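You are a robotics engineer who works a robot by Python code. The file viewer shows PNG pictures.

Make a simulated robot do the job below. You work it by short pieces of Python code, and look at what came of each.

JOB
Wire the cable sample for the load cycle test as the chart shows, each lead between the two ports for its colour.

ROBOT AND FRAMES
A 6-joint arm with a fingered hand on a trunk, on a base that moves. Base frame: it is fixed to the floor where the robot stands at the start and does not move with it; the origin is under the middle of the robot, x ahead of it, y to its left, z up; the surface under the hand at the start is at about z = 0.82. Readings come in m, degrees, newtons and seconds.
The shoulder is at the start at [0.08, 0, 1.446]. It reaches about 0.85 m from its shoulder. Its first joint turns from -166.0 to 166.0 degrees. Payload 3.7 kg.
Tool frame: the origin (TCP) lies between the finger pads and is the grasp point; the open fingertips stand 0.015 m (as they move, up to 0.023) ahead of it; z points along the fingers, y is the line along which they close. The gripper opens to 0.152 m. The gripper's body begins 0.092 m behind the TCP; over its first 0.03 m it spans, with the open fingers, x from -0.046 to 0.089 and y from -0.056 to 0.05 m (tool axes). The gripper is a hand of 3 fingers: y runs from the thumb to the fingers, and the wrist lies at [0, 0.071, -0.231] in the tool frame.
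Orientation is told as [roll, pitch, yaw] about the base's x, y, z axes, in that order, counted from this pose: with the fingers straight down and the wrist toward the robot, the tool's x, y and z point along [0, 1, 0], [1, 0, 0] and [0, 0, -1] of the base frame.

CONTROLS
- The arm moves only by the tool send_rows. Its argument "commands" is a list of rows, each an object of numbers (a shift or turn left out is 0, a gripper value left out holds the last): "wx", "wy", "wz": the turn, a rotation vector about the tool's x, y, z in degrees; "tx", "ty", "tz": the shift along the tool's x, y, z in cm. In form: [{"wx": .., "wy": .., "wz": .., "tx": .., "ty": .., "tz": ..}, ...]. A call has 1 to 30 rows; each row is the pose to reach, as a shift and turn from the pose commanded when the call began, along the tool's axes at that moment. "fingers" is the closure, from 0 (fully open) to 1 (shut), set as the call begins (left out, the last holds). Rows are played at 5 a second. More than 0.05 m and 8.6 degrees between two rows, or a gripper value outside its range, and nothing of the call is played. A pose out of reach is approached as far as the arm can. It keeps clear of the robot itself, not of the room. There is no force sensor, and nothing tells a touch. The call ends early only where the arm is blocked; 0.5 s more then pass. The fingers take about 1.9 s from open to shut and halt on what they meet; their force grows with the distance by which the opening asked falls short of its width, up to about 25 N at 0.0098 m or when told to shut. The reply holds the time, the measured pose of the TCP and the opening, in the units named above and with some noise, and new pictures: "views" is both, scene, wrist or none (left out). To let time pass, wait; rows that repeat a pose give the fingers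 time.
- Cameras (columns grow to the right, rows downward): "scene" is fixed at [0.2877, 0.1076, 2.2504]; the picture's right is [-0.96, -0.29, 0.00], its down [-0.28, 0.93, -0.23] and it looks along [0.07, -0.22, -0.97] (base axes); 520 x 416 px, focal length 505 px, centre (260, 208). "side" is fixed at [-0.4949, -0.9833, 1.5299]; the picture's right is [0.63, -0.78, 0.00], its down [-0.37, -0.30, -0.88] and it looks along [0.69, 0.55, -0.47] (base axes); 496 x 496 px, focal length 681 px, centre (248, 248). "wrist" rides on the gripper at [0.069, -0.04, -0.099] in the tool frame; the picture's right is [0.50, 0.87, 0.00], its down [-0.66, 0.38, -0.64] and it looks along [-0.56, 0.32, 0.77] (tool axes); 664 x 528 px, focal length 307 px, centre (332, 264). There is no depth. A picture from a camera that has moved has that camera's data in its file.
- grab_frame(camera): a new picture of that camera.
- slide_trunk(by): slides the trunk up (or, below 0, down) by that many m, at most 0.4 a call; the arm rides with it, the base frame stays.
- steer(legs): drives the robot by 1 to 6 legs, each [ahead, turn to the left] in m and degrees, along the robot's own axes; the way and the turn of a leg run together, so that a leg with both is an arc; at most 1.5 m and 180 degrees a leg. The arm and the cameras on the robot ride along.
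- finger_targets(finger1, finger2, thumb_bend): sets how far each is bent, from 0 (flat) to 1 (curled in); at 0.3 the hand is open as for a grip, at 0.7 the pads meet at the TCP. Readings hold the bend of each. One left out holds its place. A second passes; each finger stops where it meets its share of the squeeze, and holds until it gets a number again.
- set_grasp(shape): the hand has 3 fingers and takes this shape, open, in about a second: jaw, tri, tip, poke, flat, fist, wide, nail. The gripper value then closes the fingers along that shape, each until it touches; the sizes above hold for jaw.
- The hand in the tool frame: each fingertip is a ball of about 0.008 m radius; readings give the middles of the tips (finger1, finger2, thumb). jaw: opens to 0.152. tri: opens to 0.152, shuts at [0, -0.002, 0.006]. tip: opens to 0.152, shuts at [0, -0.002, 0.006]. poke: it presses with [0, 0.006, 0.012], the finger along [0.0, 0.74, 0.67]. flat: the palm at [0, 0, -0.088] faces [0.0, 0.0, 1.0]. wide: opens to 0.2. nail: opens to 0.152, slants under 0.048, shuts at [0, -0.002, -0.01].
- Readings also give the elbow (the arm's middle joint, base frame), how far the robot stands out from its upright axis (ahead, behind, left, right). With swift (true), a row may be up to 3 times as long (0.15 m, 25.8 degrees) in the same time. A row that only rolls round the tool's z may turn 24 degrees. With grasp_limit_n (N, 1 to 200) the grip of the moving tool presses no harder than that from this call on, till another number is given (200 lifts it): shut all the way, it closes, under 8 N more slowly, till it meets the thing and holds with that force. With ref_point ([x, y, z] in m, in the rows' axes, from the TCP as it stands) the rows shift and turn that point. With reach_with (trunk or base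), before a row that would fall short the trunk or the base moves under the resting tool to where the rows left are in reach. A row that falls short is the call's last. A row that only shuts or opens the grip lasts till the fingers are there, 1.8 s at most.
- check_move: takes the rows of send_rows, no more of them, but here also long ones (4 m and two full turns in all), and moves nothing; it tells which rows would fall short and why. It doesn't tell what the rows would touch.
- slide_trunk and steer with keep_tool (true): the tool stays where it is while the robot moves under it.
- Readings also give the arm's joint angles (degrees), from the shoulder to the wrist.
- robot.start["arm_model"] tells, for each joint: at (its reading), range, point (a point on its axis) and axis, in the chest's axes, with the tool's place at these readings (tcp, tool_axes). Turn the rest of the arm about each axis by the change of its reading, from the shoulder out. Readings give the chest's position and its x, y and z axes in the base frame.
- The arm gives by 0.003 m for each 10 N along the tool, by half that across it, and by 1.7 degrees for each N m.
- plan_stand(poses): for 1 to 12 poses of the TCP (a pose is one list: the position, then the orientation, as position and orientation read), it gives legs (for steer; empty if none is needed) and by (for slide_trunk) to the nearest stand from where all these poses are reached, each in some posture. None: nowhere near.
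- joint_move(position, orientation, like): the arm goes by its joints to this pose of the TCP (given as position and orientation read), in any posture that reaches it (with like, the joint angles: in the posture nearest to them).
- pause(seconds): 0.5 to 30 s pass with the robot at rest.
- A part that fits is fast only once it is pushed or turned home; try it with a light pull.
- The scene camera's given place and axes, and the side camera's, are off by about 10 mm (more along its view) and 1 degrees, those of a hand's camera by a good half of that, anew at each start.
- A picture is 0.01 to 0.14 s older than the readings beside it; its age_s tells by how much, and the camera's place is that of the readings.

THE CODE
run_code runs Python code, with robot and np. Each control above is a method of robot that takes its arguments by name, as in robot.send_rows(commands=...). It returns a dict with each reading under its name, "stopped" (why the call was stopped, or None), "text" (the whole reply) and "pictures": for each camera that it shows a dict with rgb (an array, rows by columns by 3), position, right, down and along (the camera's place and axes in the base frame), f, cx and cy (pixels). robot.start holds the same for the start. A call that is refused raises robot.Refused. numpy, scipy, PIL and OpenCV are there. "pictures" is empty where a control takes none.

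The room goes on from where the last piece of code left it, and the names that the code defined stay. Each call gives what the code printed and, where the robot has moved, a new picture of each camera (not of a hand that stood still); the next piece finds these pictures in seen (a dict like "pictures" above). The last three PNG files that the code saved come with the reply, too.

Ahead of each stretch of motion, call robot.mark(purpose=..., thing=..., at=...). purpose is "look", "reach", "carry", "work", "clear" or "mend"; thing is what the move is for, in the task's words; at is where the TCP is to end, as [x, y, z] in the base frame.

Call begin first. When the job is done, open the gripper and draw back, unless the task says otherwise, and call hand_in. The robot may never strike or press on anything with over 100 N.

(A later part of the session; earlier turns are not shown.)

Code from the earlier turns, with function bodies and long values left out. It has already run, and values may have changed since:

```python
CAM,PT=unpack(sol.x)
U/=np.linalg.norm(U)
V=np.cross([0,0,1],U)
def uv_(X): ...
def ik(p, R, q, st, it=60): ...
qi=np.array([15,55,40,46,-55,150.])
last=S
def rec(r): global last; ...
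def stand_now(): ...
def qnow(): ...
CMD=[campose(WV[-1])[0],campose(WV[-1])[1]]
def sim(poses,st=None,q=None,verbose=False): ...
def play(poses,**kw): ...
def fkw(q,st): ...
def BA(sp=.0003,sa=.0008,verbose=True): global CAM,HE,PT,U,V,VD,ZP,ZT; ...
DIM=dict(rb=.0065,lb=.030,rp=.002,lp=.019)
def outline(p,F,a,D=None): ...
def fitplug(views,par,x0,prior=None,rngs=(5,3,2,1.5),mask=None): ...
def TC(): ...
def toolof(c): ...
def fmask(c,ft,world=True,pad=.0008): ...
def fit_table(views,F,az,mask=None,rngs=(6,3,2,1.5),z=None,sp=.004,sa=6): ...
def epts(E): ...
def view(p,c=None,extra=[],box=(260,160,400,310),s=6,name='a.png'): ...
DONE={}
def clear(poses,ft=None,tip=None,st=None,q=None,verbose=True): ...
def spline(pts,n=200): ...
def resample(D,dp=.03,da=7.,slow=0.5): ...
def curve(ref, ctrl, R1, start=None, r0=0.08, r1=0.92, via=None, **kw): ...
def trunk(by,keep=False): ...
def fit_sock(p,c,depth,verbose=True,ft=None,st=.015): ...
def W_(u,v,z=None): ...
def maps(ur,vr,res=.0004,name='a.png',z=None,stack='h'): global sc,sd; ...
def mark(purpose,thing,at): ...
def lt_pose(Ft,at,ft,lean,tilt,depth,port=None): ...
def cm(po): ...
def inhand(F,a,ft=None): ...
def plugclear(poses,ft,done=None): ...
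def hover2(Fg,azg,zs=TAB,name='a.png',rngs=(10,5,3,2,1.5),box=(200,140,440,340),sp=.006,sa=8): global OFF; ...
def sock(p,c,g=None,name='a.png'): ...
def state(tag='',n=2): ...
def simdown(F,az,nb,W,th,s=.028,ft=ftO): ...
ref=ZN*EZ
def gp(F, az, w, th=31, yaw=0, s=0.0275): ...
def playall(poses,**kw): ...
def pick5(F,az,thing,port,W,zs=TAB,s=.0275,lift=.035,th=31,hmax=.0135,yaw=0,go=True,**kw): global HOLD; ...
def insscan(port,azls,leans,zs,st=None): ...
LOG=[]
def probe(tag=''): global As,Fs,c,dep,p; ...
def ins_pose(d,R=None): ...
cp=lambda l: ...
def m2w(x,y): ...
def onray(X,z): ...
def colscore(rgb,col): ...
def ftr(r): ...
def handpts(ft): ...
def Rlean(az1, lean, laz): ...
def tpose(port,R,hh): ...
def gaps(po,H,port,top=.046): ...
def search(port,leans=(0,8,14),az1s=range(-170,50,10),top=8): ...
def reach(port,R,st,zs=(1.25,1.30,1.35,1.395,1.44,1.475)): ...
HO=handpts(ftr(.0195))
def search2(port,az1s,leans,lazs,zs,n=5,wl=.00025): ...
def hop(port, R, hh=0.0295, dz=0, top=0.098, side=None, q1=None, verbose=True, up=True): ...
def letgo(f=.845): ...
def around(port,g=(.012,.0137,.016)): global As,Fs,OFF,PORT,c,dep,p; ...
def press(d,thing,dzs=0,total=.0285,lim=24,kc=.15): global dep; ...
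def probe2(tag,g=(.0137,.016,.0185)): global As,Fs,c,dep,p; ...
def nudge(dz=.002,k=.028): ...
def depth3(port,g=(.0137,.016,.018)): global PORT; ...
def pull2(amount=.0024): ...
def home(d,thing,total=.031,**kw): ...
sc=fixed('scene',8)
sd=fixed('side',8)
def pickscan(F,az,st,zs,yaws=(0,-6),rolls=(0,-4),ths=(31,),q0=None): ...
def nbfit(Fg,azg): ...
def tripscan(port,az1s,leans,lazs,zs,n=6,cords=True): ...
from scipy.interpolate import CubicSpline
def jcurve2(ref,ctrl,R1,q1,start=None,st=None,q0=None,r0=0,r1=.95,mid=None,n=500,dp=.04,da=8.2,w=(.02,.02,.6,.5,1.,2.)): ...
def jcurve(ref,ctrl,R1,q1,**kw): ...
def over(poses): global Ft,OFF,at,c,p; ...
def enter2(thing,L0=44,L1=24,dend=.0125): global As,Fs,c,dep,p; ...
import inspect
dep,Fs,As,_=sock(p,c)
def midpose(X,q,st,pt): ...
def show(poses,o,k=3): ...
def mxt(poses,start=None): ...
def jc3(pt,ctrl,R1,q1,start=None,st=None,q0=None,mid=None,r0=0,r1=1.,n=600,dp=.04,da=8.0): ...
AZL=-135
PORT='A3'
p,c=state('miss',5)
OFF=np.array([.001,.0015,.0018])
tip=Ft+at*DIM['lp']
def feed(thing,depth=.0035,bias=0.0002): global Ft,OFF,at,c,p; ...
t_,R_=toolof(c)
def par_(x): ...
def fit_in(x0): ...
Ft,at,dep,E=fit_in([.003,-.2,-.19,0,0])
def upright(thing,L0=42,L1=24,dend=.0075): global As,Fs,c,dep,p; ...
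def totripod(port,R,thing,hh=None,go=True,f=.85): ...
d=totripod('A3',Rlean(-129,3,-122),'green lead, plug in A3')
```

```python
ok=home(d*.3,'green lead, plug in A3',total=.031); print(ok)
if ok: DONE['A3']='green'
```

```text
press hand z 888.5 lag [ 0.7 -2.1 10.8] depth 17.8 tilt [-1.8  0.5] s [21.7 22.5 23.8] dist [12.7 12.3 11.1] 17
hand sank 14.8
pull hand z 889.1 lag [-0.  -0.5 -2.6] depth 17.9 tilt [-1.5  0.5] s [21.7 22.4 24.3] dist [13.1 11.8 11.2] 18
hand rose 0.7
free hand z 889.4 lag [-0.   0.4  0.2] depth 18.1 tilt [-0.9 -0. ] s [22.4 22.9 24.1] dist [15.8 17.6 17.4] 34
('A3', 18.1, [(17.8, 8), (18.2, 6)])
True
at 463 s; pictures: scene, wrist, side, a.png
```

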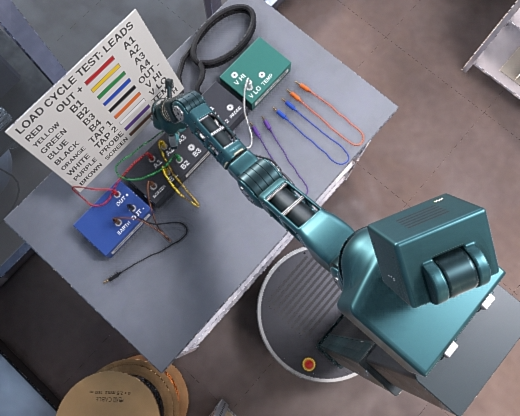

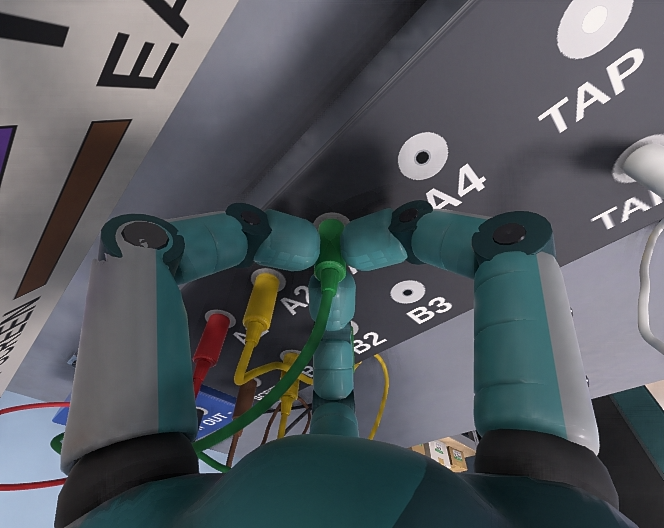

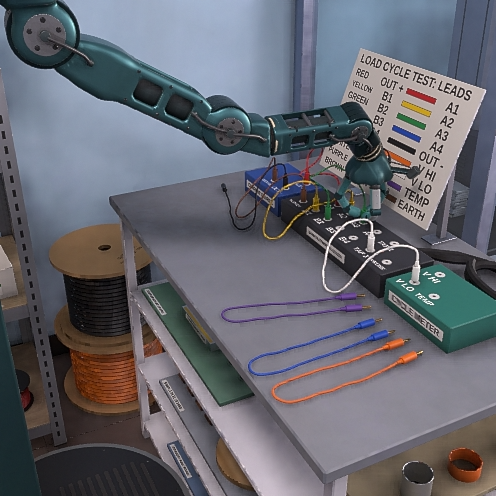

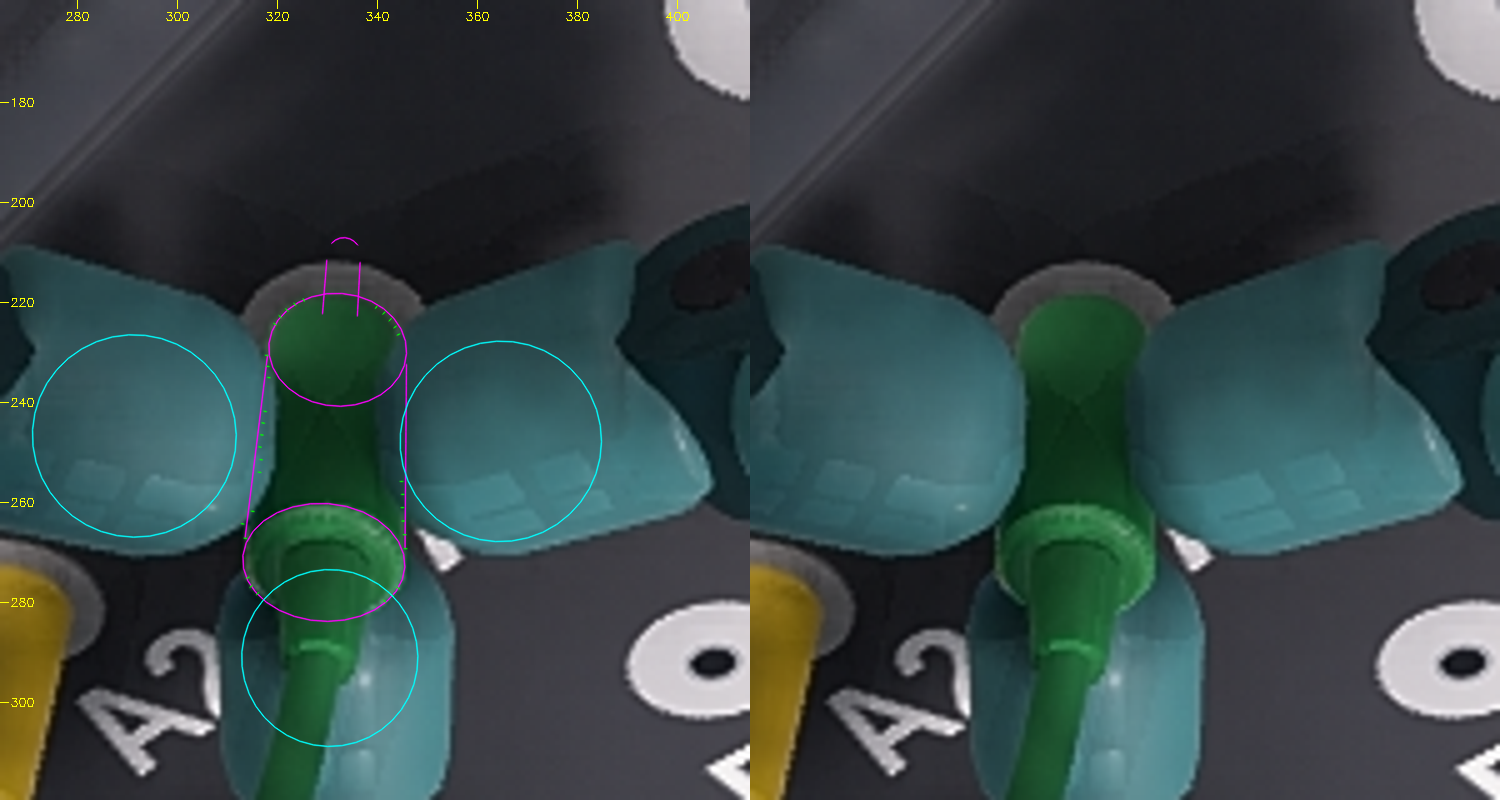

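```python
for L_ in LOG[-4:]: print(L_['text'][:900]); print('--')
r=robot.grab_frame(camera='wrist'); print(r['text'])
```

```text
time: 458.9
position: [0.6829, -0.329, 0.9038]
orientation: [-2.7, 1.1, 171.0]
grip_width: 0.0102
shape: nail
bend: [0.73, 0.72, 0.59]
fingertips: [[0.0099, 0.0062, -0.0099], [-0.0123, 0.007, -0.0091], [0.0001, -0.0143, -0.0103]]
joint angles: [7.0, 50.9, 0.0, 44.2, 19.2, -58.2, 154.2]
elbow: [0.3827, -0.1937, 1.145]
joints allow a turn about the tool's z of: [10.0, -30.0]
trunk travel left (down, up): [-0.69, 0.15]
robot x, y, heading: [0.0618, -0.0156, -23.9]
stands out: [0.776, 0.268, 0.304, 0.304]
chest position: [0.0625, -0.0124, 1.3314]
chest axes: [[0.9139, -0.4058, 0.0001], [0.4058, 0.9139, 0.0], [-0.0001, 0.0, 1.0]]
--
time: 461.0
position: [0.6828, -0.3321, 0.8873]
orientation: [-2.4, 1.7, 170.9]
grip_width: 0.009
shape: nail
bend: [0.74, 0.73, 0.6]
fingertips: [[0.0102, 0.0057, -0.0109], [-0.011, 0.0058, -0.0109], [-0.0005, -0.012, -0.0114]]
joint angles: [7.1, 51.6, 0.0, 38.8, 20.4, -53.3, 152.0]
elbow: [0.3809, -0.1954, 1.149]
joints allow a turn about the tool's z of: [10.0, -20.0]
trunk travel left (down, up): [-0.69, 0.15]
robot x, y, heading: [0.0617, -0.0156, -23.9]
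stands out: [0.775, 0.268, 0.304, 0.304]
chest position: [0.059, -0.0121, 1.3314]
chest axes: [[0.9139, -0.4059, 0.003], [0.4059, 0.9139, 0.0002], [-0.0028, 0.001, 1.0]]
--
time: 461.9
position: [0.6829, -0.3315, 0.8877]
orientation: [-2.6, 0.9, 171.0]
grip_width: 0.0085
shape: nail
bend: [0.74, 0.73, 0.6]
fingertips: [[0.0106, 0.0058, -0.01], [-0.0108, 0.0055, -0.0099], [-0.0005, -0.012, -0.0114]]
joint angles: [7.2, 50.9, 0.0, 41.2, 19.8, -55.5, 152.9]
elbow: [0.383, -0.1951, 1.1438]
joints allow a turn about the tool's z of: [10.0, -20.0]
trunk travel left (down, up): [-0.69, 0.15]
robot x, y, heading: [0.0618, -0.0156, -23.9]
stands out: [0.776, 0.268, 0.304, 0.304]
chest position: [0.0632, -0.0143, 1.332]
chest axes: [[0.914, -0.4058, -0.0011], [0.4058, 0.914, 0.0004], [0.0009, -0.0008, 1.0]]
--
time: 462.8
position: [0.6829, -0.3306, 0.888]
orientation: [-2.8, 1.1, 171.0]
grip_width: 0.0198
shape: nail
bend: [0.72, 0.71, 0.56]
fingertips: [[0.0133, 0.0077, -0.0105], [-0.0153, 0.0083, -0.0097], [-0.0002, -0.018, -0.0107]]
joint angles: [7.2, 51.1, 0.0, 40.6, 20.1, -55.1, 152.7]
elbow: [0.3823, -0.1942, 1.1422]
joints allow a turn about the tool's z of: [10.0, -20.0]
trunk travel left (down, up): [-0.69, 0.15]
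robot x, y, heading: [0.0617, -0.0156, -23.9]
stands out: [0.776, 0.268, 0.304, 0.304]
chest position: [0.064, -0.0136, 1.3313]
chest axes: [[0.914, -0.4058, -0.0002], [0.4058, 0.914, -0.0001], [0.0002, 0.0, 1.0]]
--
taken
at 463 s; pictures: none, as the robot has not moved
```

```python
r=rec(robot.pause(seconds=.5)); print(r['grip_width'],r['bend'],r['fingertips']); p,c=state('rest',2)
view(p,box=(240,160,440,340),s=5,name='a.png');
```

```text
0.023 [0.7, 0.7, 0.55] [[0.0172, 0.0103, -0.0101], [-0.017, 0.0091, -0.0098], [0.0007, -0.0203, -0.0102]]
rest err [0.6 1.8 1.9] [-0.19  0.08  0.14] h [78.  79.3 79.4] r [20.  19.3 20.3] z [-10.1  -9.8 -10.2] 11
at 463 s; pictures: scene, wrist, side, a.png
```

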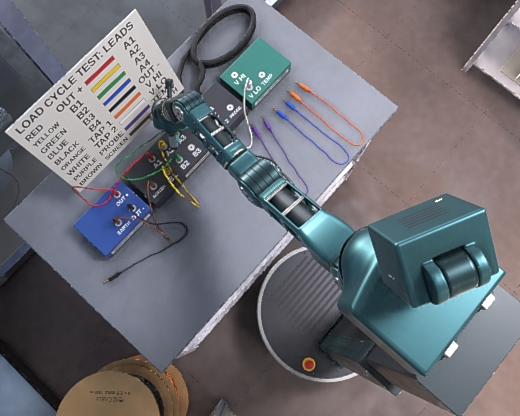

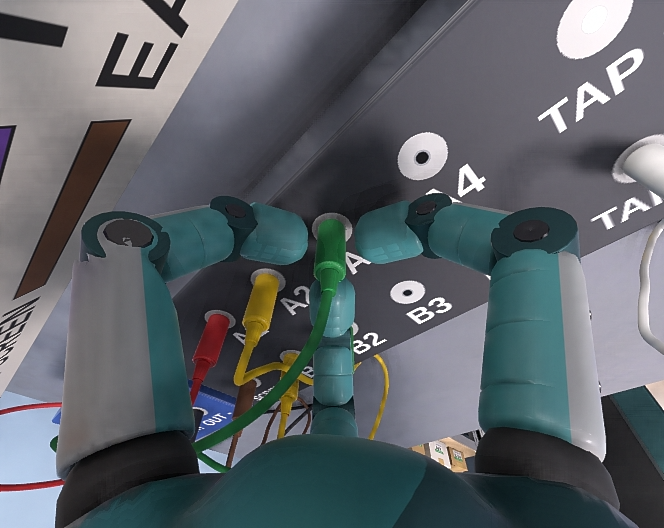

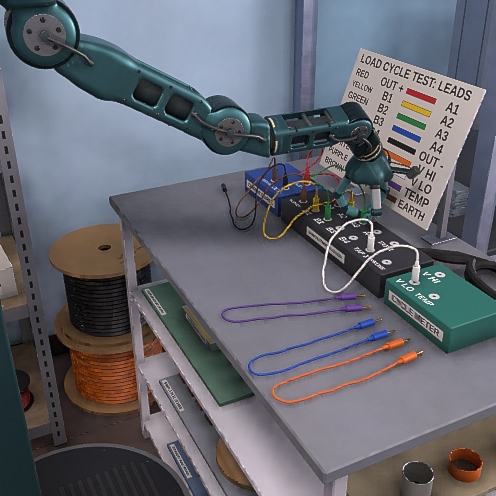

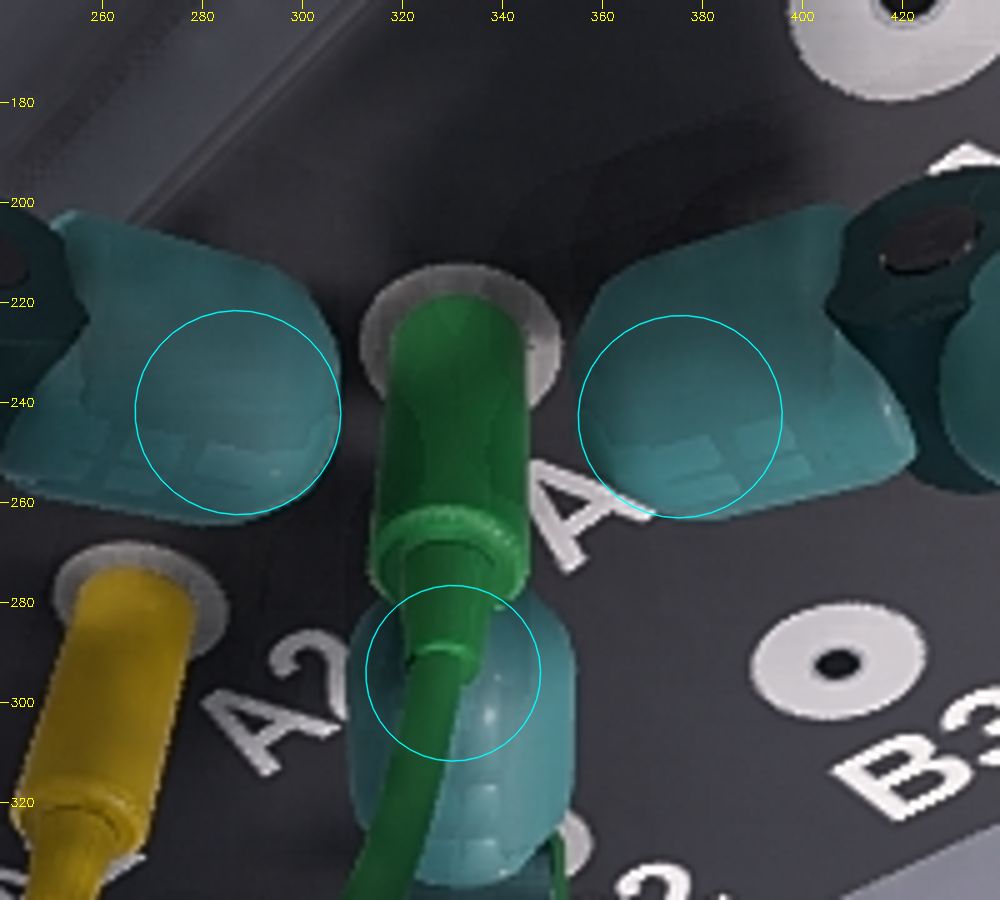

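```python
maps((.16,.54),(-.36,.02),res=.0005,z=ZT)
L={}
for nm,(u,v,a) in dict(p1=(.274,-.090,-46),p2=(.312,-.104,-46),b1=(.365,-.112,-27),b2=(.404,-.112,-26),o1=(.437,-.104,-26),o2=(.477,-.104,-26)).items():
    F_,a_,s_,E_=fit_table([sc,sd],W_(u,v,ZT),a,rngs=(3,2,1.5)); L[nm]=(F_,a_); print(nm,uv_(F_).round(4),round(a_,1),[len(e) for e in E_])
pickscan(*L['b1'],stand_now(),(1.30,1.3315,1.36,1.38,1.41,1.44),yaws=(0,-6,6),rolls=(0,-4,4))
```

```text
p1 [ 0.2773 -0.0815] -42.6 [69, 66]
p2 [ 0.314  -0.0994] -44.2 [54, 61]
b1 [ 0.3652 -0.1038] -25.0 [66, 61]
b2 [ 0.4051 -0.1032] -24.4 [64, 70]
o1 [ 0.4358 -0.1037] -13.5 [62, 69]
o2 [ 0.477  -0.0955] -18.2 [75, 75]
0 0 31 ['57/2', '49/8', '38/16', '25/24', '-', '-'] [ 46.  51.   1.  28. -75.  -8.]
0 -4 31 ['63/2', '55/8', '46/15', '38/21', '-', '-'] [ 45.  50.   2.  26. -71.  -6.]
0 4 31 ['51/2', '41/9', '24/19', '-', '-', '-'] [ 47.  51.   1.  29. -78.  -9.]
-6 0 31 ['62/3', '54/9', '45/16', '35/22', '-', '-'] [ 46.  50.   2.  31. -72.  -3.]
-6 -4 31 ['66/4', '59/10', '51/16', '44/21', '25/32', '-'] [ 45.  49.   3.  29. -69.  -2.]
-6 4 31 ['56/3', '48/9', '36/17', '19/26', '-', '-'] [ 47.  50.   2.  32. -76.  -4.]
6 0 31 ['52/1', '43/8', '29/17', '-', '-', '-'] [ 46.  52.   0.  25. -77. -12.]
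6 -4 31 ['59/1', '51/7', '41/15', '30/22', '-', '-'] [ 45.  51.   2.  24. -73. -11.]
6 4 31 ['45/1', '32/10', '-', '-', '-', '-'] [ 47.  52.  -1.  26. -79. -13.]
at 463 s; pictures: a.png
```

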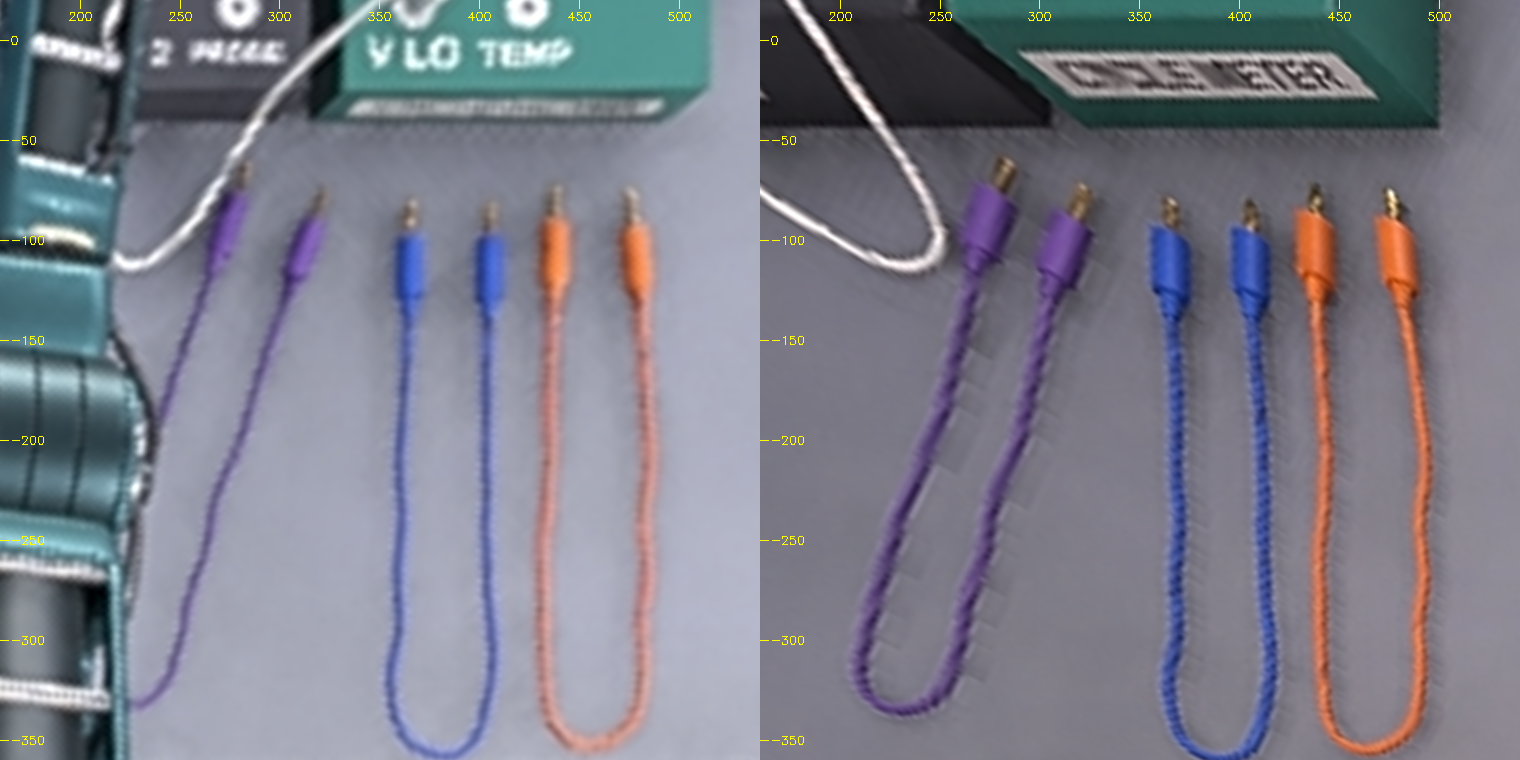

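```python
Fg=W_(.365,-.103,ZT); azg=-25.; OFF=np.array([.001,.001,.002])
st=stand_now(); dz=.026; st2=st[:3]+(st[3]+dz,); start=(CMD[0]+[0,0,dz],CMD[1])
Wg=[(31,8,9),(23.8,8,9),(20,5.5,7),(15.5,2.8,4.5),(12.3,1,2.5),(10.7,0,1.5)]
simdown(Fg,azg,[(W_(.405,-.103,ZT),-24.4),(W_(.314,-.098,ZT),-44)],Wg,31)
g=cm(gp(Fg,azg,(31,8,9,2)))
t0=start[0]+start[1]@ref; t1=g[0]+g[1]@ref; print(uv_(t0),t0[2],uv_(t1),t1[2]); q1=ik(*g,np.array([30,45,45,25,-100,-8.]),st2); print(q1)
ctrl=[t0+[0,0,.03]-V*.002,t0+[0,0,.062]-V*.012,W_(.15,-.05,1.0),W_(.27,-.14,.975),t1+[0,0,.04]-V*.012-U*.006,t1]
poses=jc3(ref,ctrl,g[1],q1[0],r0=.13,r1=.97,da=8.0,start=start,st=st2)
o,b=clear(poses,st=st2); print(mxt(poses,start))
for P,row in list(zip(poses,o))[::2]: x=P[0]+P[1]@ref; print(uv_(x).round(3),x[2].round(3),row[:6].round(0))
```

```text
[23.8  8.   9. ] own 0.6 table 6.5 pushed [0.0, 0.0] normal [90, 90]
[20.   5.5  7. ] own 0.4 table 4.0 pushed [1.5, 0.0] normal [51, 90]
[15.5  2.8  4.5] own 0.5 table 1.2 pushed [6.0, 0.0] normal [53, 90]
[12.3  1.   2.5] own 1.4 table -0.7 pushed [8.5, 0.0] normal [69, 90]
[10.7  0.   1.5] own 2.6 table -1.6 pushed [10.0, 0.0] normal [81, 90]
[0.1022 0.0599] 0.9237455105075797 [ 0.3588 -0.1243] 0.8543879764399909
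(array([  48.2547,   47.1644,   27.7357,   34.1672, -102.327 ,    3.0597]), np.float64(6.266142304931243e-07))
rows 17 ik err 0.0 margin -6.9 at 12 maxdq 19.1 | [('f2', 'table', 11, 16), ('f3', 'plug A3', 20, 0), ('f3', 'table', 21, 16), ('f2', 'plug A3', 21, 0), ('f1', 'plug A3', 22, 0), ('f1', 'table', 34, 16), ('f2', 'plug A2', 35, 0)]
(np.float64(8.02), np.float64(0.033))
[0.102 0.058] 0.944 [  7.  50.  48.  19. -60. 155.]
[0.107 0.041] 0.976 [  6.  49.  56.  16. -73. 148.]
[0.121 0.011] 0.989 [  6.  46.  66.  17. -86. 135.]
[ 0.147 -0.031] 0.994 [   9.   41.   79.   21. -100.  121.]
[ 0.188 -0.075] 0.99 [  16.   35.   90.   27. -112.  104.]
[ 0.241 -0.111] 0.974 [  26.   31.   93.   35. -120.   84.]
[ 0.296 -0.131] 0.942 [  37.   31.   85.   39. -122.   57.]
[ 0.341 -0.133] 0.896 [  45.   36.   62.   37. -117.   27.]
[ 0.359 -0.124] 0.854 [  48.   47.   28.   34. -102.    3.]
at 463 s; pictures: none, as the robot has not moved
```

```python
def jc4(pt,ctrl,R1,q1,start=None,st=None,q0=None,mid=None,j5min=-109,r0=0,r1=1.,n=300,dp=.04,da=8.0,K=4,iters=6):
    # like jc3, but the guide's joint 5 is raised where the arm would come near its limit
    st=st or stand_now(); p0,Ra=start or CMD; q0=ik(p0,Ra,qnow() if q0 is None else q0,st)[0]
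    P=spline([p0+Ra@pt]+list(ctrl),n); s=np.clip((np.linspace(0,1,len(P))-r0)/(r1-r0),0,1)
    q1,e=ik(P[-1]-R1@pt,R1,np.array(q1,float),st); assert e<1e-4
    ts=np.linspace(0,1,K+2); Qk=np.array([q0+(q1-q0)*t for t in ts]) if mid is None else np.array([q0]+list(mid)+[q1],float); ts=np.linspace(0,1,len(Qk))
    for it in range(iters):
        bad=False
        for k in range(1,len(Qk)-1):
            X=P[np.argmin(np.abs(s-ts[k]))]; R_=fkw(Qk[k],st)[1]; q,e=ik(X-R_@pt,R_,Qk[k],st)
            if e<1e-4:
                if q[4]<j5min-.3: q[4]=j5min+.5; bad=True
                Qk[k]=q
        if not bad: break
    Qf=CubicSpline(ts,Qk,bc_type='natural'); P=spline([p0+Ra@pt]+list(ctrl),700); s=np.clip((np.linspace(0,1,len(P))-r0)/(r1-r0),0,1); D=[]
    for X,t in zip(P,s):
        R_=fkw(Qf(t),st)[1]; D.append((X-R_@pt,R_))
    D[-1]=(P[-1]-R1@pt,R1); return resample(D,dp=dp,da=da)
def showr(poses,o,pt=None,k=2):
    for P,row in list(zip(poses,o))[::k]: x=P[0]+P[1]@(ref if pt is None else pt); print(uv_(x).round(3),x[2].round(3),row[:6].round(0),'tilt',np.degrees(np.arccos(-P[1][2,2])).round())
dz=.02; st2=st[:3]+(st[3]+dz,); start=(CMD[0]+[0,0,dz],CMD[1]); t0=start[0]+start[1]@ref
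ctrl=[t0+[0,0,.03]-V*.002,t0+[0,0,.064]-V*.012,W_(.15,-.05,.998),W_(.27,-.14,.965),t1+[0,0,.04]-V*.012-U*.006,t1]
poses=jc4(ref,ctrl,g[1],q1[0],r0=.13,r1=.99,da=8.0,start=start,st=st2,K=5,iters=12)
o,b=clear(poses,st=st2); print(mxt(poses,start)); showr(poses,o)
o3,b=clear([cm(gp(Fg,azg,w)) for w in Wg],st=st2,q=o[-1,:6]); print(o3[:,:6].round())
```

```text
rows 18 ik err 0.0 margin 3.3 at 15 maxdq 19.0 | [('f2', 'table', 11, 17), ('f3', 'plug A3', 15, 0), ('f2', 'plug A3', 16, 0), ('f1', 'plug A3', 17, 0), ('f3', 'table', 21, 17), ('f2', 'plug B2', 30, 0), ('f2', 'plug A2', 31, 0)]
(np.float64(7.74), np.float64(0.037))
[0.102 0.058] 0.937 [  7.  50.  47.  19. -60. 155.] tilt 3.0
[0.107 0.042] 0.971 [  6.  49.  57.  17. -73. 149.] tilt 4.0
[0.121 0.012] 0.985 [  6.  47.  66.  17. -86. 137.] tilt 11.0
[ 0.146 -0.028] 0.99 [  9.  41.  79.  21. -99. 123.] tilt 15.0
[ 0.187 -0.073] 0.986 [  16.   34.   92.   27. -110.  107.] tilt 17.0
[ 0.238 -0.109] 0.969 [  27.   24.  103.   35. -109.   87.] tilt 24.0
[ 0.298 -0.131] 0.935 [  38.   20.   99.   39. -108.   60.] tilt 33.0
[ 0.339 -0.133] 0.897 [  45.   27.   79.   39. -111.   35.] tilt 32.0
[ 0.357 -0.127] 0.865 [  48.   40.   46.   36. -109.   12.] tilt 32.0
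rows 6 ik err 0.0 margin 11.1 at 0 maxdq 5.8 | [('f2', 'table', -4, 5), ('f3', 'table', -2, 5), ('f1', 'table', 14, 5), ('f1', 'box', 38, 1), ('palm', 'table', 55, 5), ('f1', 'plug VLO', 72, 5), ('f3', 'box', 81, 0)]
[[  48.   47.   30.   35. -104.    4.]
 [  48.   48.   25.   34. -101.    2.]
 [  48.   46.   29.   33. -101.    3.]
 [  47.   44.   33.   32. -101.    4.]
 [  47.   43.   36.   30. -100.    5.]
 [  47.   42.   38.   30. -100.    5.]]
at 463 s; pictures: none, as the robot has not moved
```

```python
mark('clear','green lead, plug in A3',CMD[0]+[0,0,dz]); trunk(dz)
mark('reach','blue lead, first plug',poses[-1][0]); playall(poses)
F,az,p,c=hover2(Fg,azg,rngs=(16,10,5,3,2,1.5)); print(stand_now(),qnow()); nb=nbfit(W_(.405,-.103,ZT)+(F-Fg),-24.4)
```

```text
hover err [0.1 1.7 1.4] [-0.13 -0.06 -0.14] h [45.3 27.2 33.1] r [20.  19.3 20.3] z [-10.1  -9.8 -10.2] 2
plug [ 0.4285 -0.5076  0.8268] [ 0.3648 -0.099 ] -24.5 n 59 good 50 moved [ 3.8 -1.4  0. ]
(0.0618, -0.0156, -23.9, 1.3487) [  48.2   45.    34.7   34.8 -106.1    5.9]
neighbour [ 0.4052 -0.0992] -25.0 66 67 lat -40.4 ahead -0.1
at 468 s; pictures: scene, wrist, side, a.png
```

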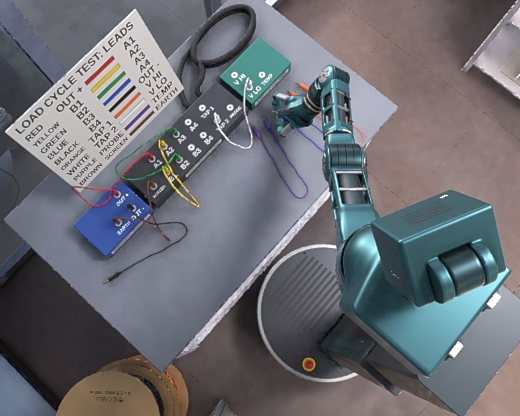

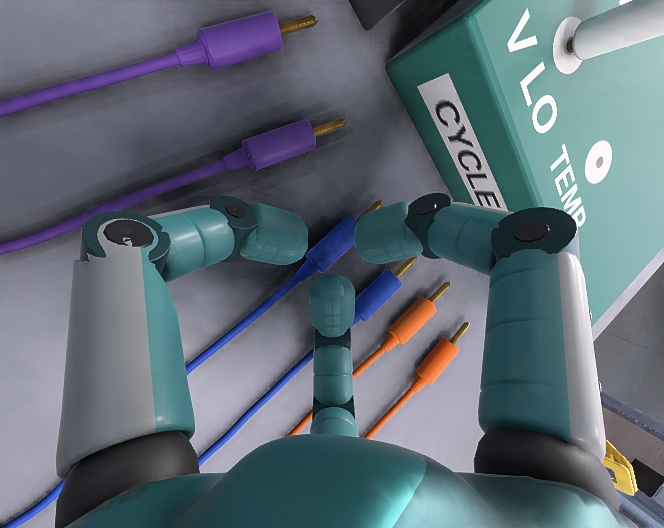

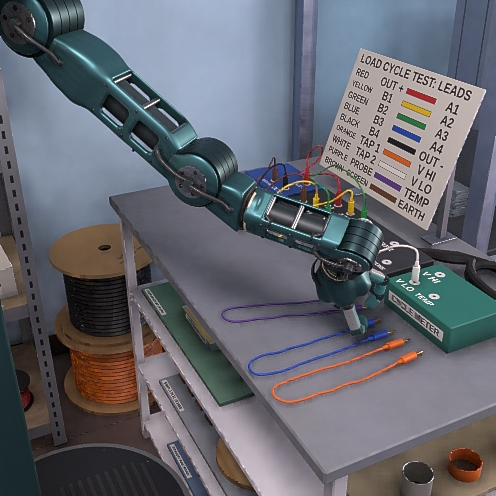

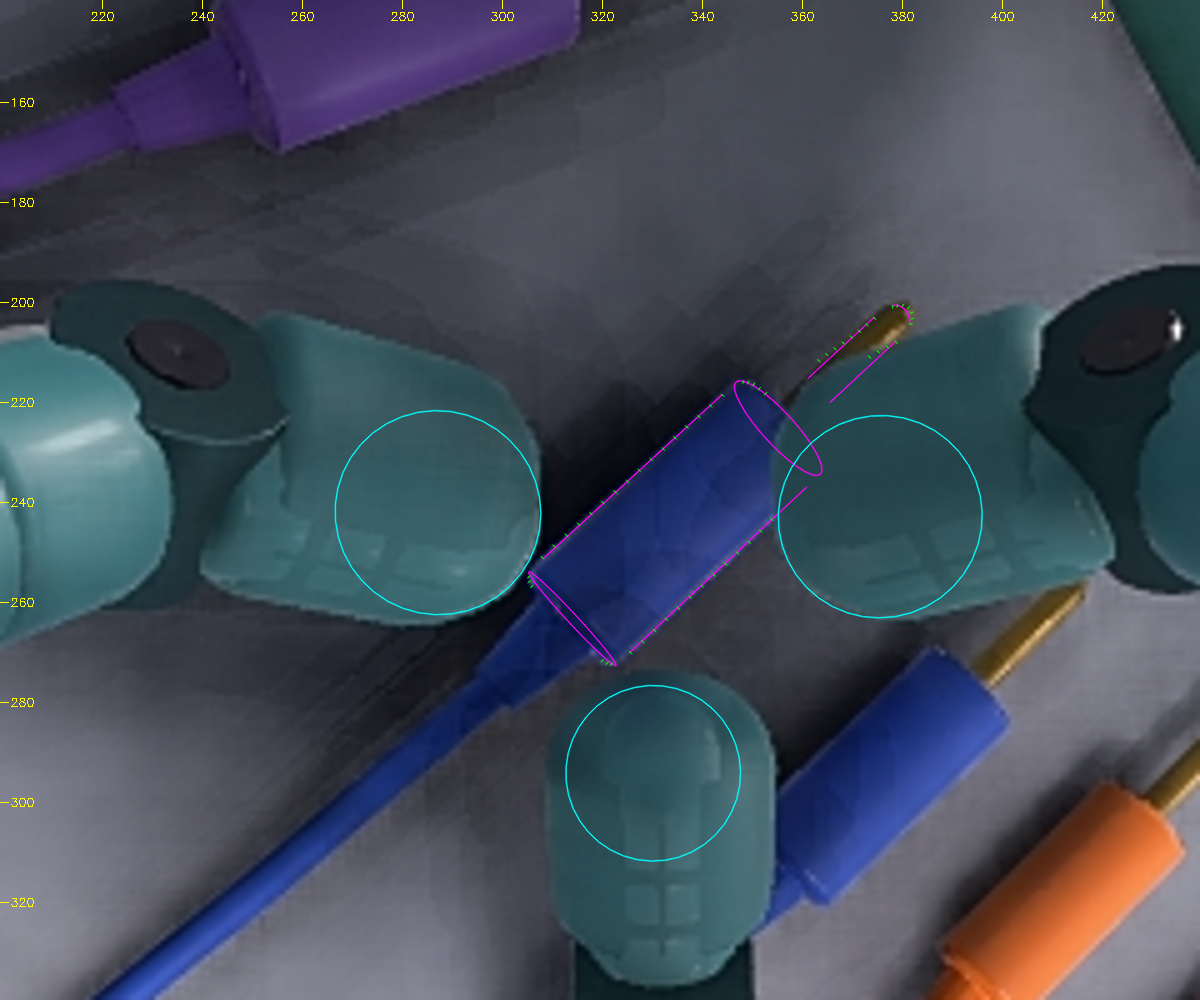

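```python
Wg=[(23.8,7.5,8),(20,5.5,7),(15.5,2.8,4.5),(12.3,1,2.5),(10.7,0,1.5)]
Ft,at=pick5(F,az,'blue lead, first plug','B3',Wg,lift=.03)
```

```text
rows 5 ik err 0.0 margin 14.3 at 0 maxdq 5.4 | [('f2', 'table', -3, 4), ('f3', 'table', -1, 4), ('f1', 'table', 15, 4), ('f1', 'box', 33, 0), ('palm', 'table', 56, 4), ('f1', 'plug VLO', 67, 4), ('f3', 'box', 76, 0)]
down err [-0.2  2.2  2.7] [-0.05 -0.06  0.03] h [27.1 10.8 12.4] r [20.  19.3 20.3] z [-10.1  -9.8 -10.2] 2
down phi 59.0 yaw 1.6 s 27.4 d 5.3 lat -1.6 61
shift -0.6 1.7
shut err [-0.1  1.8  3. ] [-0.13 -0.01  0.04] h [23.  10.4 11.9] r [12.3 14.  14.8] z [-11.9  -9.4 -10.5] 2
shut phi 58.9 yaw -0.5 s 25.1 d 4.9 lat 0.0
lift err [-0.5  2.4  1.1] [-0.04  0.01  0.01] h [50.2 38.5 40.1] r [13.9 14.  14.8] z [ -9.9  -9.4 -10.5] 2
hand F [11.  -1.6  8. ] tip [26.5 -2.4 18.5] n 53 good 47
lift phi 56.0 yaw -2.4 s 25.4 d 4.6 lat 0.0
at 472 s; pictures: scene, wrist, side, a.png
```

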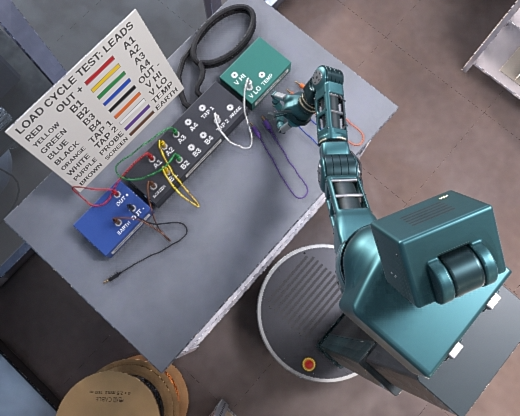

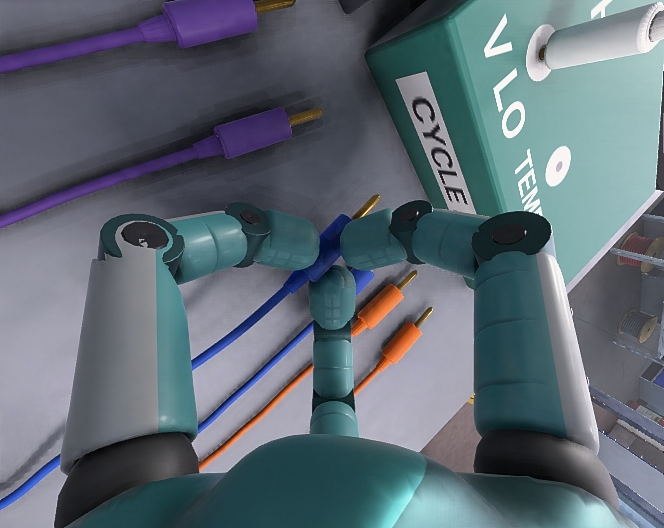

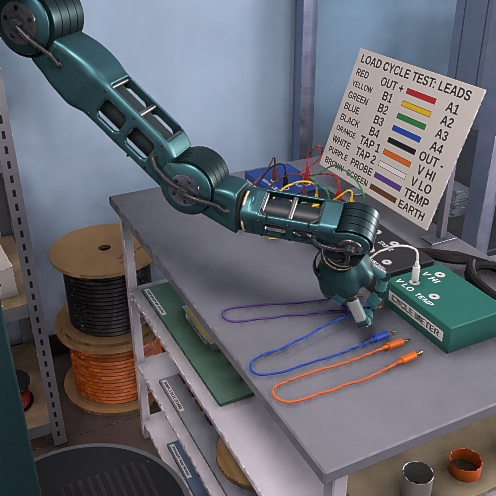

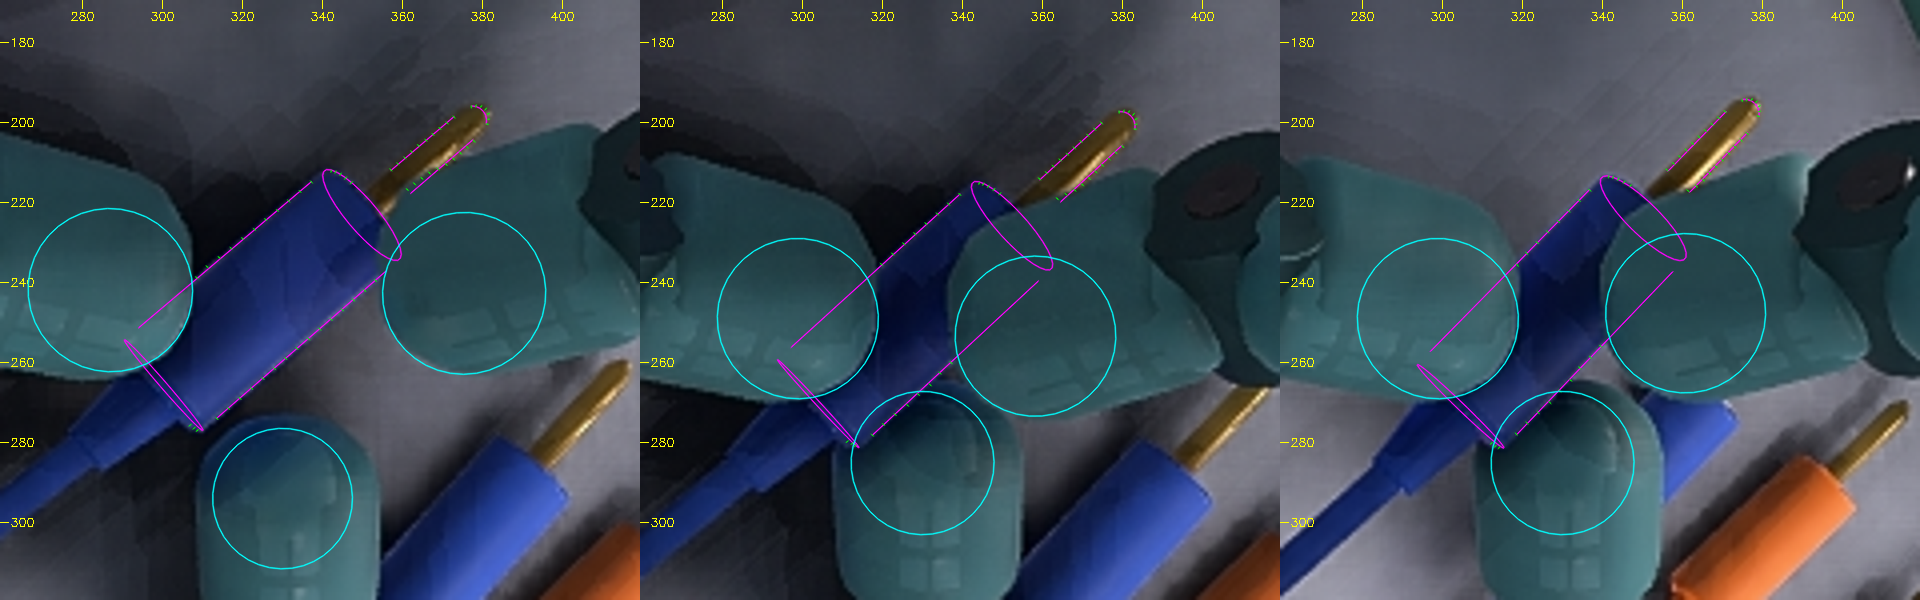

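```python
insscan('B3',(-120,-125,-130,-135,-140),(42,),(1.32,stand_now()[3],1.38))
tripscan('B3',range(-143,-85,7),(0,3,5),(-180,-135,-122,-90),(1.32,stand_now()[3],1.38),n=8,cords=False)
```

```text
1.32 42 -120: ok j3 50 j6 152 pl 8 f3 ch 65 | -125: ok j3 57 j6 158 pl 10 f3 ch 75 | -130: ok j3 64 j6 164 pl 11 f3 ch 85 | -135: ok j3 69 j6 170 pl 12 f3 ch 88 | -140: ok j3 74 j6 176 pl 13 f3 ch 90
1.349 42 -120: ok j3 40 j6 148 pl 8 f3 ch 65 | -125: ok j3 49 j6 154 pl 10 f3 ch 75 | -130: ok j3 57 j6 160 pl 11 f3 ch 85 | -135: ok j3 63 j6 166 pl 12 f3 ch 88 | -140: ok j3 68 j6 173 pl 13 f3 ch 90
1.38 42 -120: ok j3 17 j6 142 pl 8 f3 ch 65 | -125: ok j3 37 j6 149 pl 10 f3 ch 75 | -130: ok j3 47 j6 155 pl 11 f3 ch 85 | -135: ok j3 55 j6 162 pl 12 f3 ch 88 | -140: ok j3 61 j6 169 pl 13 f3 ch 90
B3 (1.32, 1.3488, 1.38)
   7.0 (-122, 0, 0, 8, 'A3', 15, 'A2', 73) [17, 18, 20]
   7.0 (-115, 0, 0, 8, 'A2', 9, 'A2', 67) [24, 26, 28]
   7.0 (-94, 0, 0, 8, 'A2', 5, 'A2', 56) [23, 27, 26]
   7.0 (-87, 0, 0, 11, 'B2', 5, 'A2', 55) [20, 24, 21]
   6.1 (-122, 3, -180, 9, 'A3', 16, 'A2', 78) [17, 19, 21]
   6.1 (-122, 3, -135, 8, 'A3', 17, 'A2', 75) [17, 19, 21]
   6.1 (-122, 3, -122, 7, 'A3', 17, 'A2', 73) [17, 19, 21]
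   6.1 (-115, 3, -180, 11, 'A2', 10, 'A2', 73) [24, 26, 29]
at 472 s; pictures: none, as the robot has not moved
```

```python
def carry4(port,azl,lean,ctrl,h=.0035,r0=0,r1=.9,st=None,start=None,q0=None,mid=None,K=5,j5min=-109,k=2,last_up=.014):
    global AZL,PORT,tip
    AZL=azl; PORT=port; phi=np.degrees(np.arccos(at[2])); ft=np.array(last['fingertips']); tip=Ft+at*DIM['lp']; st=st or stand_now()
    po=cm(lt_pose(Ft,at,ft,lean,phi-lean,-h)); X=po[0]+po[1]@tip; q1=ik(*po,qi,st)[0]
    poses=jc4(tip,list(ctrl)+[X+[0,0,last_up],X],po[1],q1,r0=r0,r1=r1,da=7.9,st=st,start=start,q0=q0,mid=mid,K=K,iters=12,j5min=j5min)
    o,b=clear([(P[0]+OFF,P[1]) for P in poses],tip=tip,st=st,q=q0); print(mxt(poses,start),plugclear(poses,ft)); show(poses,o,k)
    return poses,o
OFF=np.array([.0008,.0015,.0018])
poses,o=carry4('B3',-132,42,[W_(.345,-.105,.905),W_(.28,-.135,.965),W_(.18,-.11,.99),W_(.115,-.045,.955),W_(.103,-.008,.915)],r0=.03,r1=.93)
```

```text
rows 21 ik err 0.0 margin -1.6 at 1 maxdq 17.0 | [('tip', 'box', 1, 20), ('f1', 'box', 11, 20), ('f3', 'plug A3', 17, 20), ('f2', 'plug B2', 24, 20), ('f1', 'plug TAP2', 34, 20), ('f3', 'plug B2', 36, 20), ('cam', 'plug TAP2', 37, 20)]
(np.float64(7.79), np.float64(0.033)) (13, 'f3', 'A3', 20)
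[ 0.356 -0.088] 0.869 plug az -22.0 el -3.0 [  46.   37.   58.   32. -114.   13.]
[ 0.333 -0.106] 0.908 plug az -35.0 el 2.0 [  45.   23.   89.   40. -115.   34.]
[ 0.298 -0.12 ] 0.942 plug az -49.0 el 6.0 [  42.   13.  109.   45. -109.   54.]
[ 0.246 -0.123] 0.97 plug az -59.0 el -1.0 [  36.   12.  119.   49. -108.   79.]
[ 0.196 -0.109] 0.98 plug az -67.0 el -14.0 [  26.   18.  118.   47. -109.  103.]
[ 0.153 -0.081] 0.973 plug az -77.0 el -25.0 [  18.   24.  109.   43. -104.  121.]
[ 0.126 -0.052] 0.956 plug az -87.0 el -35.0 [ 15.  27. 100.  41. -92. 133.]
[ 0.112 -0.03 ] 0.938 plug az -97.0 el -45.0 [ 15.  28.  92.  42. -82. 142.]
[ 0.105 -0.014] 0.919 plug az -106.0 el -57.0 [ 17.  30.  82.  47. -73. 148.]
[ 0.103 -0.004] 0.901 plug az -121.0 el -70.0 [ 21.  32.  71.  55. -65. 151.]
[ 0.102 -0.   ] 0.878 plug az -137.0 el -76.0 [ 22.  32.  61.  61. -60. 150.]
at 472 s; pictures: none, as the robot has not moved
```

```python
poses,o=carry4('B3',-132,42,[W_(.345,-.10,.90),W_(.28,-.13,.962),W_(.18,-.11,.99),W_(.115,-.045,.955),W_(.103,-.008,.915)],r0=0,r1=.94,K=11,h=.004,j5min=-110)
```

```text
rows 20 ik err 0.0 margin 4.1 at 1 maxdq 17.9 | [('tip', 'box', 2, 19), ('f1', 'box', 12, 19), ('f3', 'plug A3', 17, 19), ('f2', 'plug B2', 24, 19), ('f1', 'plug TAP2', 34, 19), ('f3', 'plug B2', 36, 19), ('cam', 'plug TAP2', 37, 19)]
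(np.float64(7.84), np.float64(0.035)) (13, 'f3', 'A3', 19)
[ 0.359 -0.084] 0.862 plug az -25.0 el -2.0 [  46.   35.   61.   33. -110.   16.]
[ 0.334 -0.102] 0.903 plug az -39.0 el 4.0 [  44.   20.   92.   39. -110.   37.]
[ 0.289 -0.118] 0.945 plug az -52.0 el 2.0 [  40.   14.  110.   46. -110.   62.]
[ 0.232 -0.118] 0.973 plug az -62.0 el -7.0 [  32.   15.  118.   49. -110.   90.]
[ 0.18  -0.099] 0.979 plug az -71.0 el -20.0 [  22.   22.  114.   45. -109.  112.]
[ 0.141 -0.07 ] 0.967 plug az -82.0 el -29.0 [ 17.  25. 106.  42. -99. 127.]
[ 0.118 -0.042] 0.948 plug az -91.0 el -39.0 [ 15.  27.  97.  41. -87. 137.]
[ 0.108 -0.022] 0.928 plug az -101.0 el -51.0 [ 16.  29.  87.  44. -77. 145.]
[ 0.104 -0.008] 0.91 plug az -112.0 el -63.0 [ 19.  31.  77.  50. -69. 150.]
[ 0.102 -0.002] 0.892 plug az -133.0 el -75.0 [ 22.  32.  66.  59. -62. 152.]
at 472 s; pictures: none, as the robot has not moved
```

```python
mark('carry','blue lead, first plug to B3',poses[-1][0]); over(poses)
```

```text
over err [0.5 1.8 1.8] [0.08 0.04 0.08] h [ 91.  103.8 103.3] r [12.6 14.  14.8] z [-11.1  -9.4 -10.5] 7
hand F [11.4 -3.1  8.2] tip [26.9 -5.  18.5] n 51 good 43
tip-hole mm [ 1.4 -1.7  3.5] axis [-0.137 -0.211 -0.968] [('B2', 22), ('B3', 56), ('B4', 60), ('A1', 16), ('A2', 23), ('A3', 43), ('A4', 14)] [0.1 0.1 0.1]
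phi 56.3 yaw -6.0 s 25.9 d 4.7 lat 0.1
at 476 s; pictures: scene, wrist, side, a.png
```

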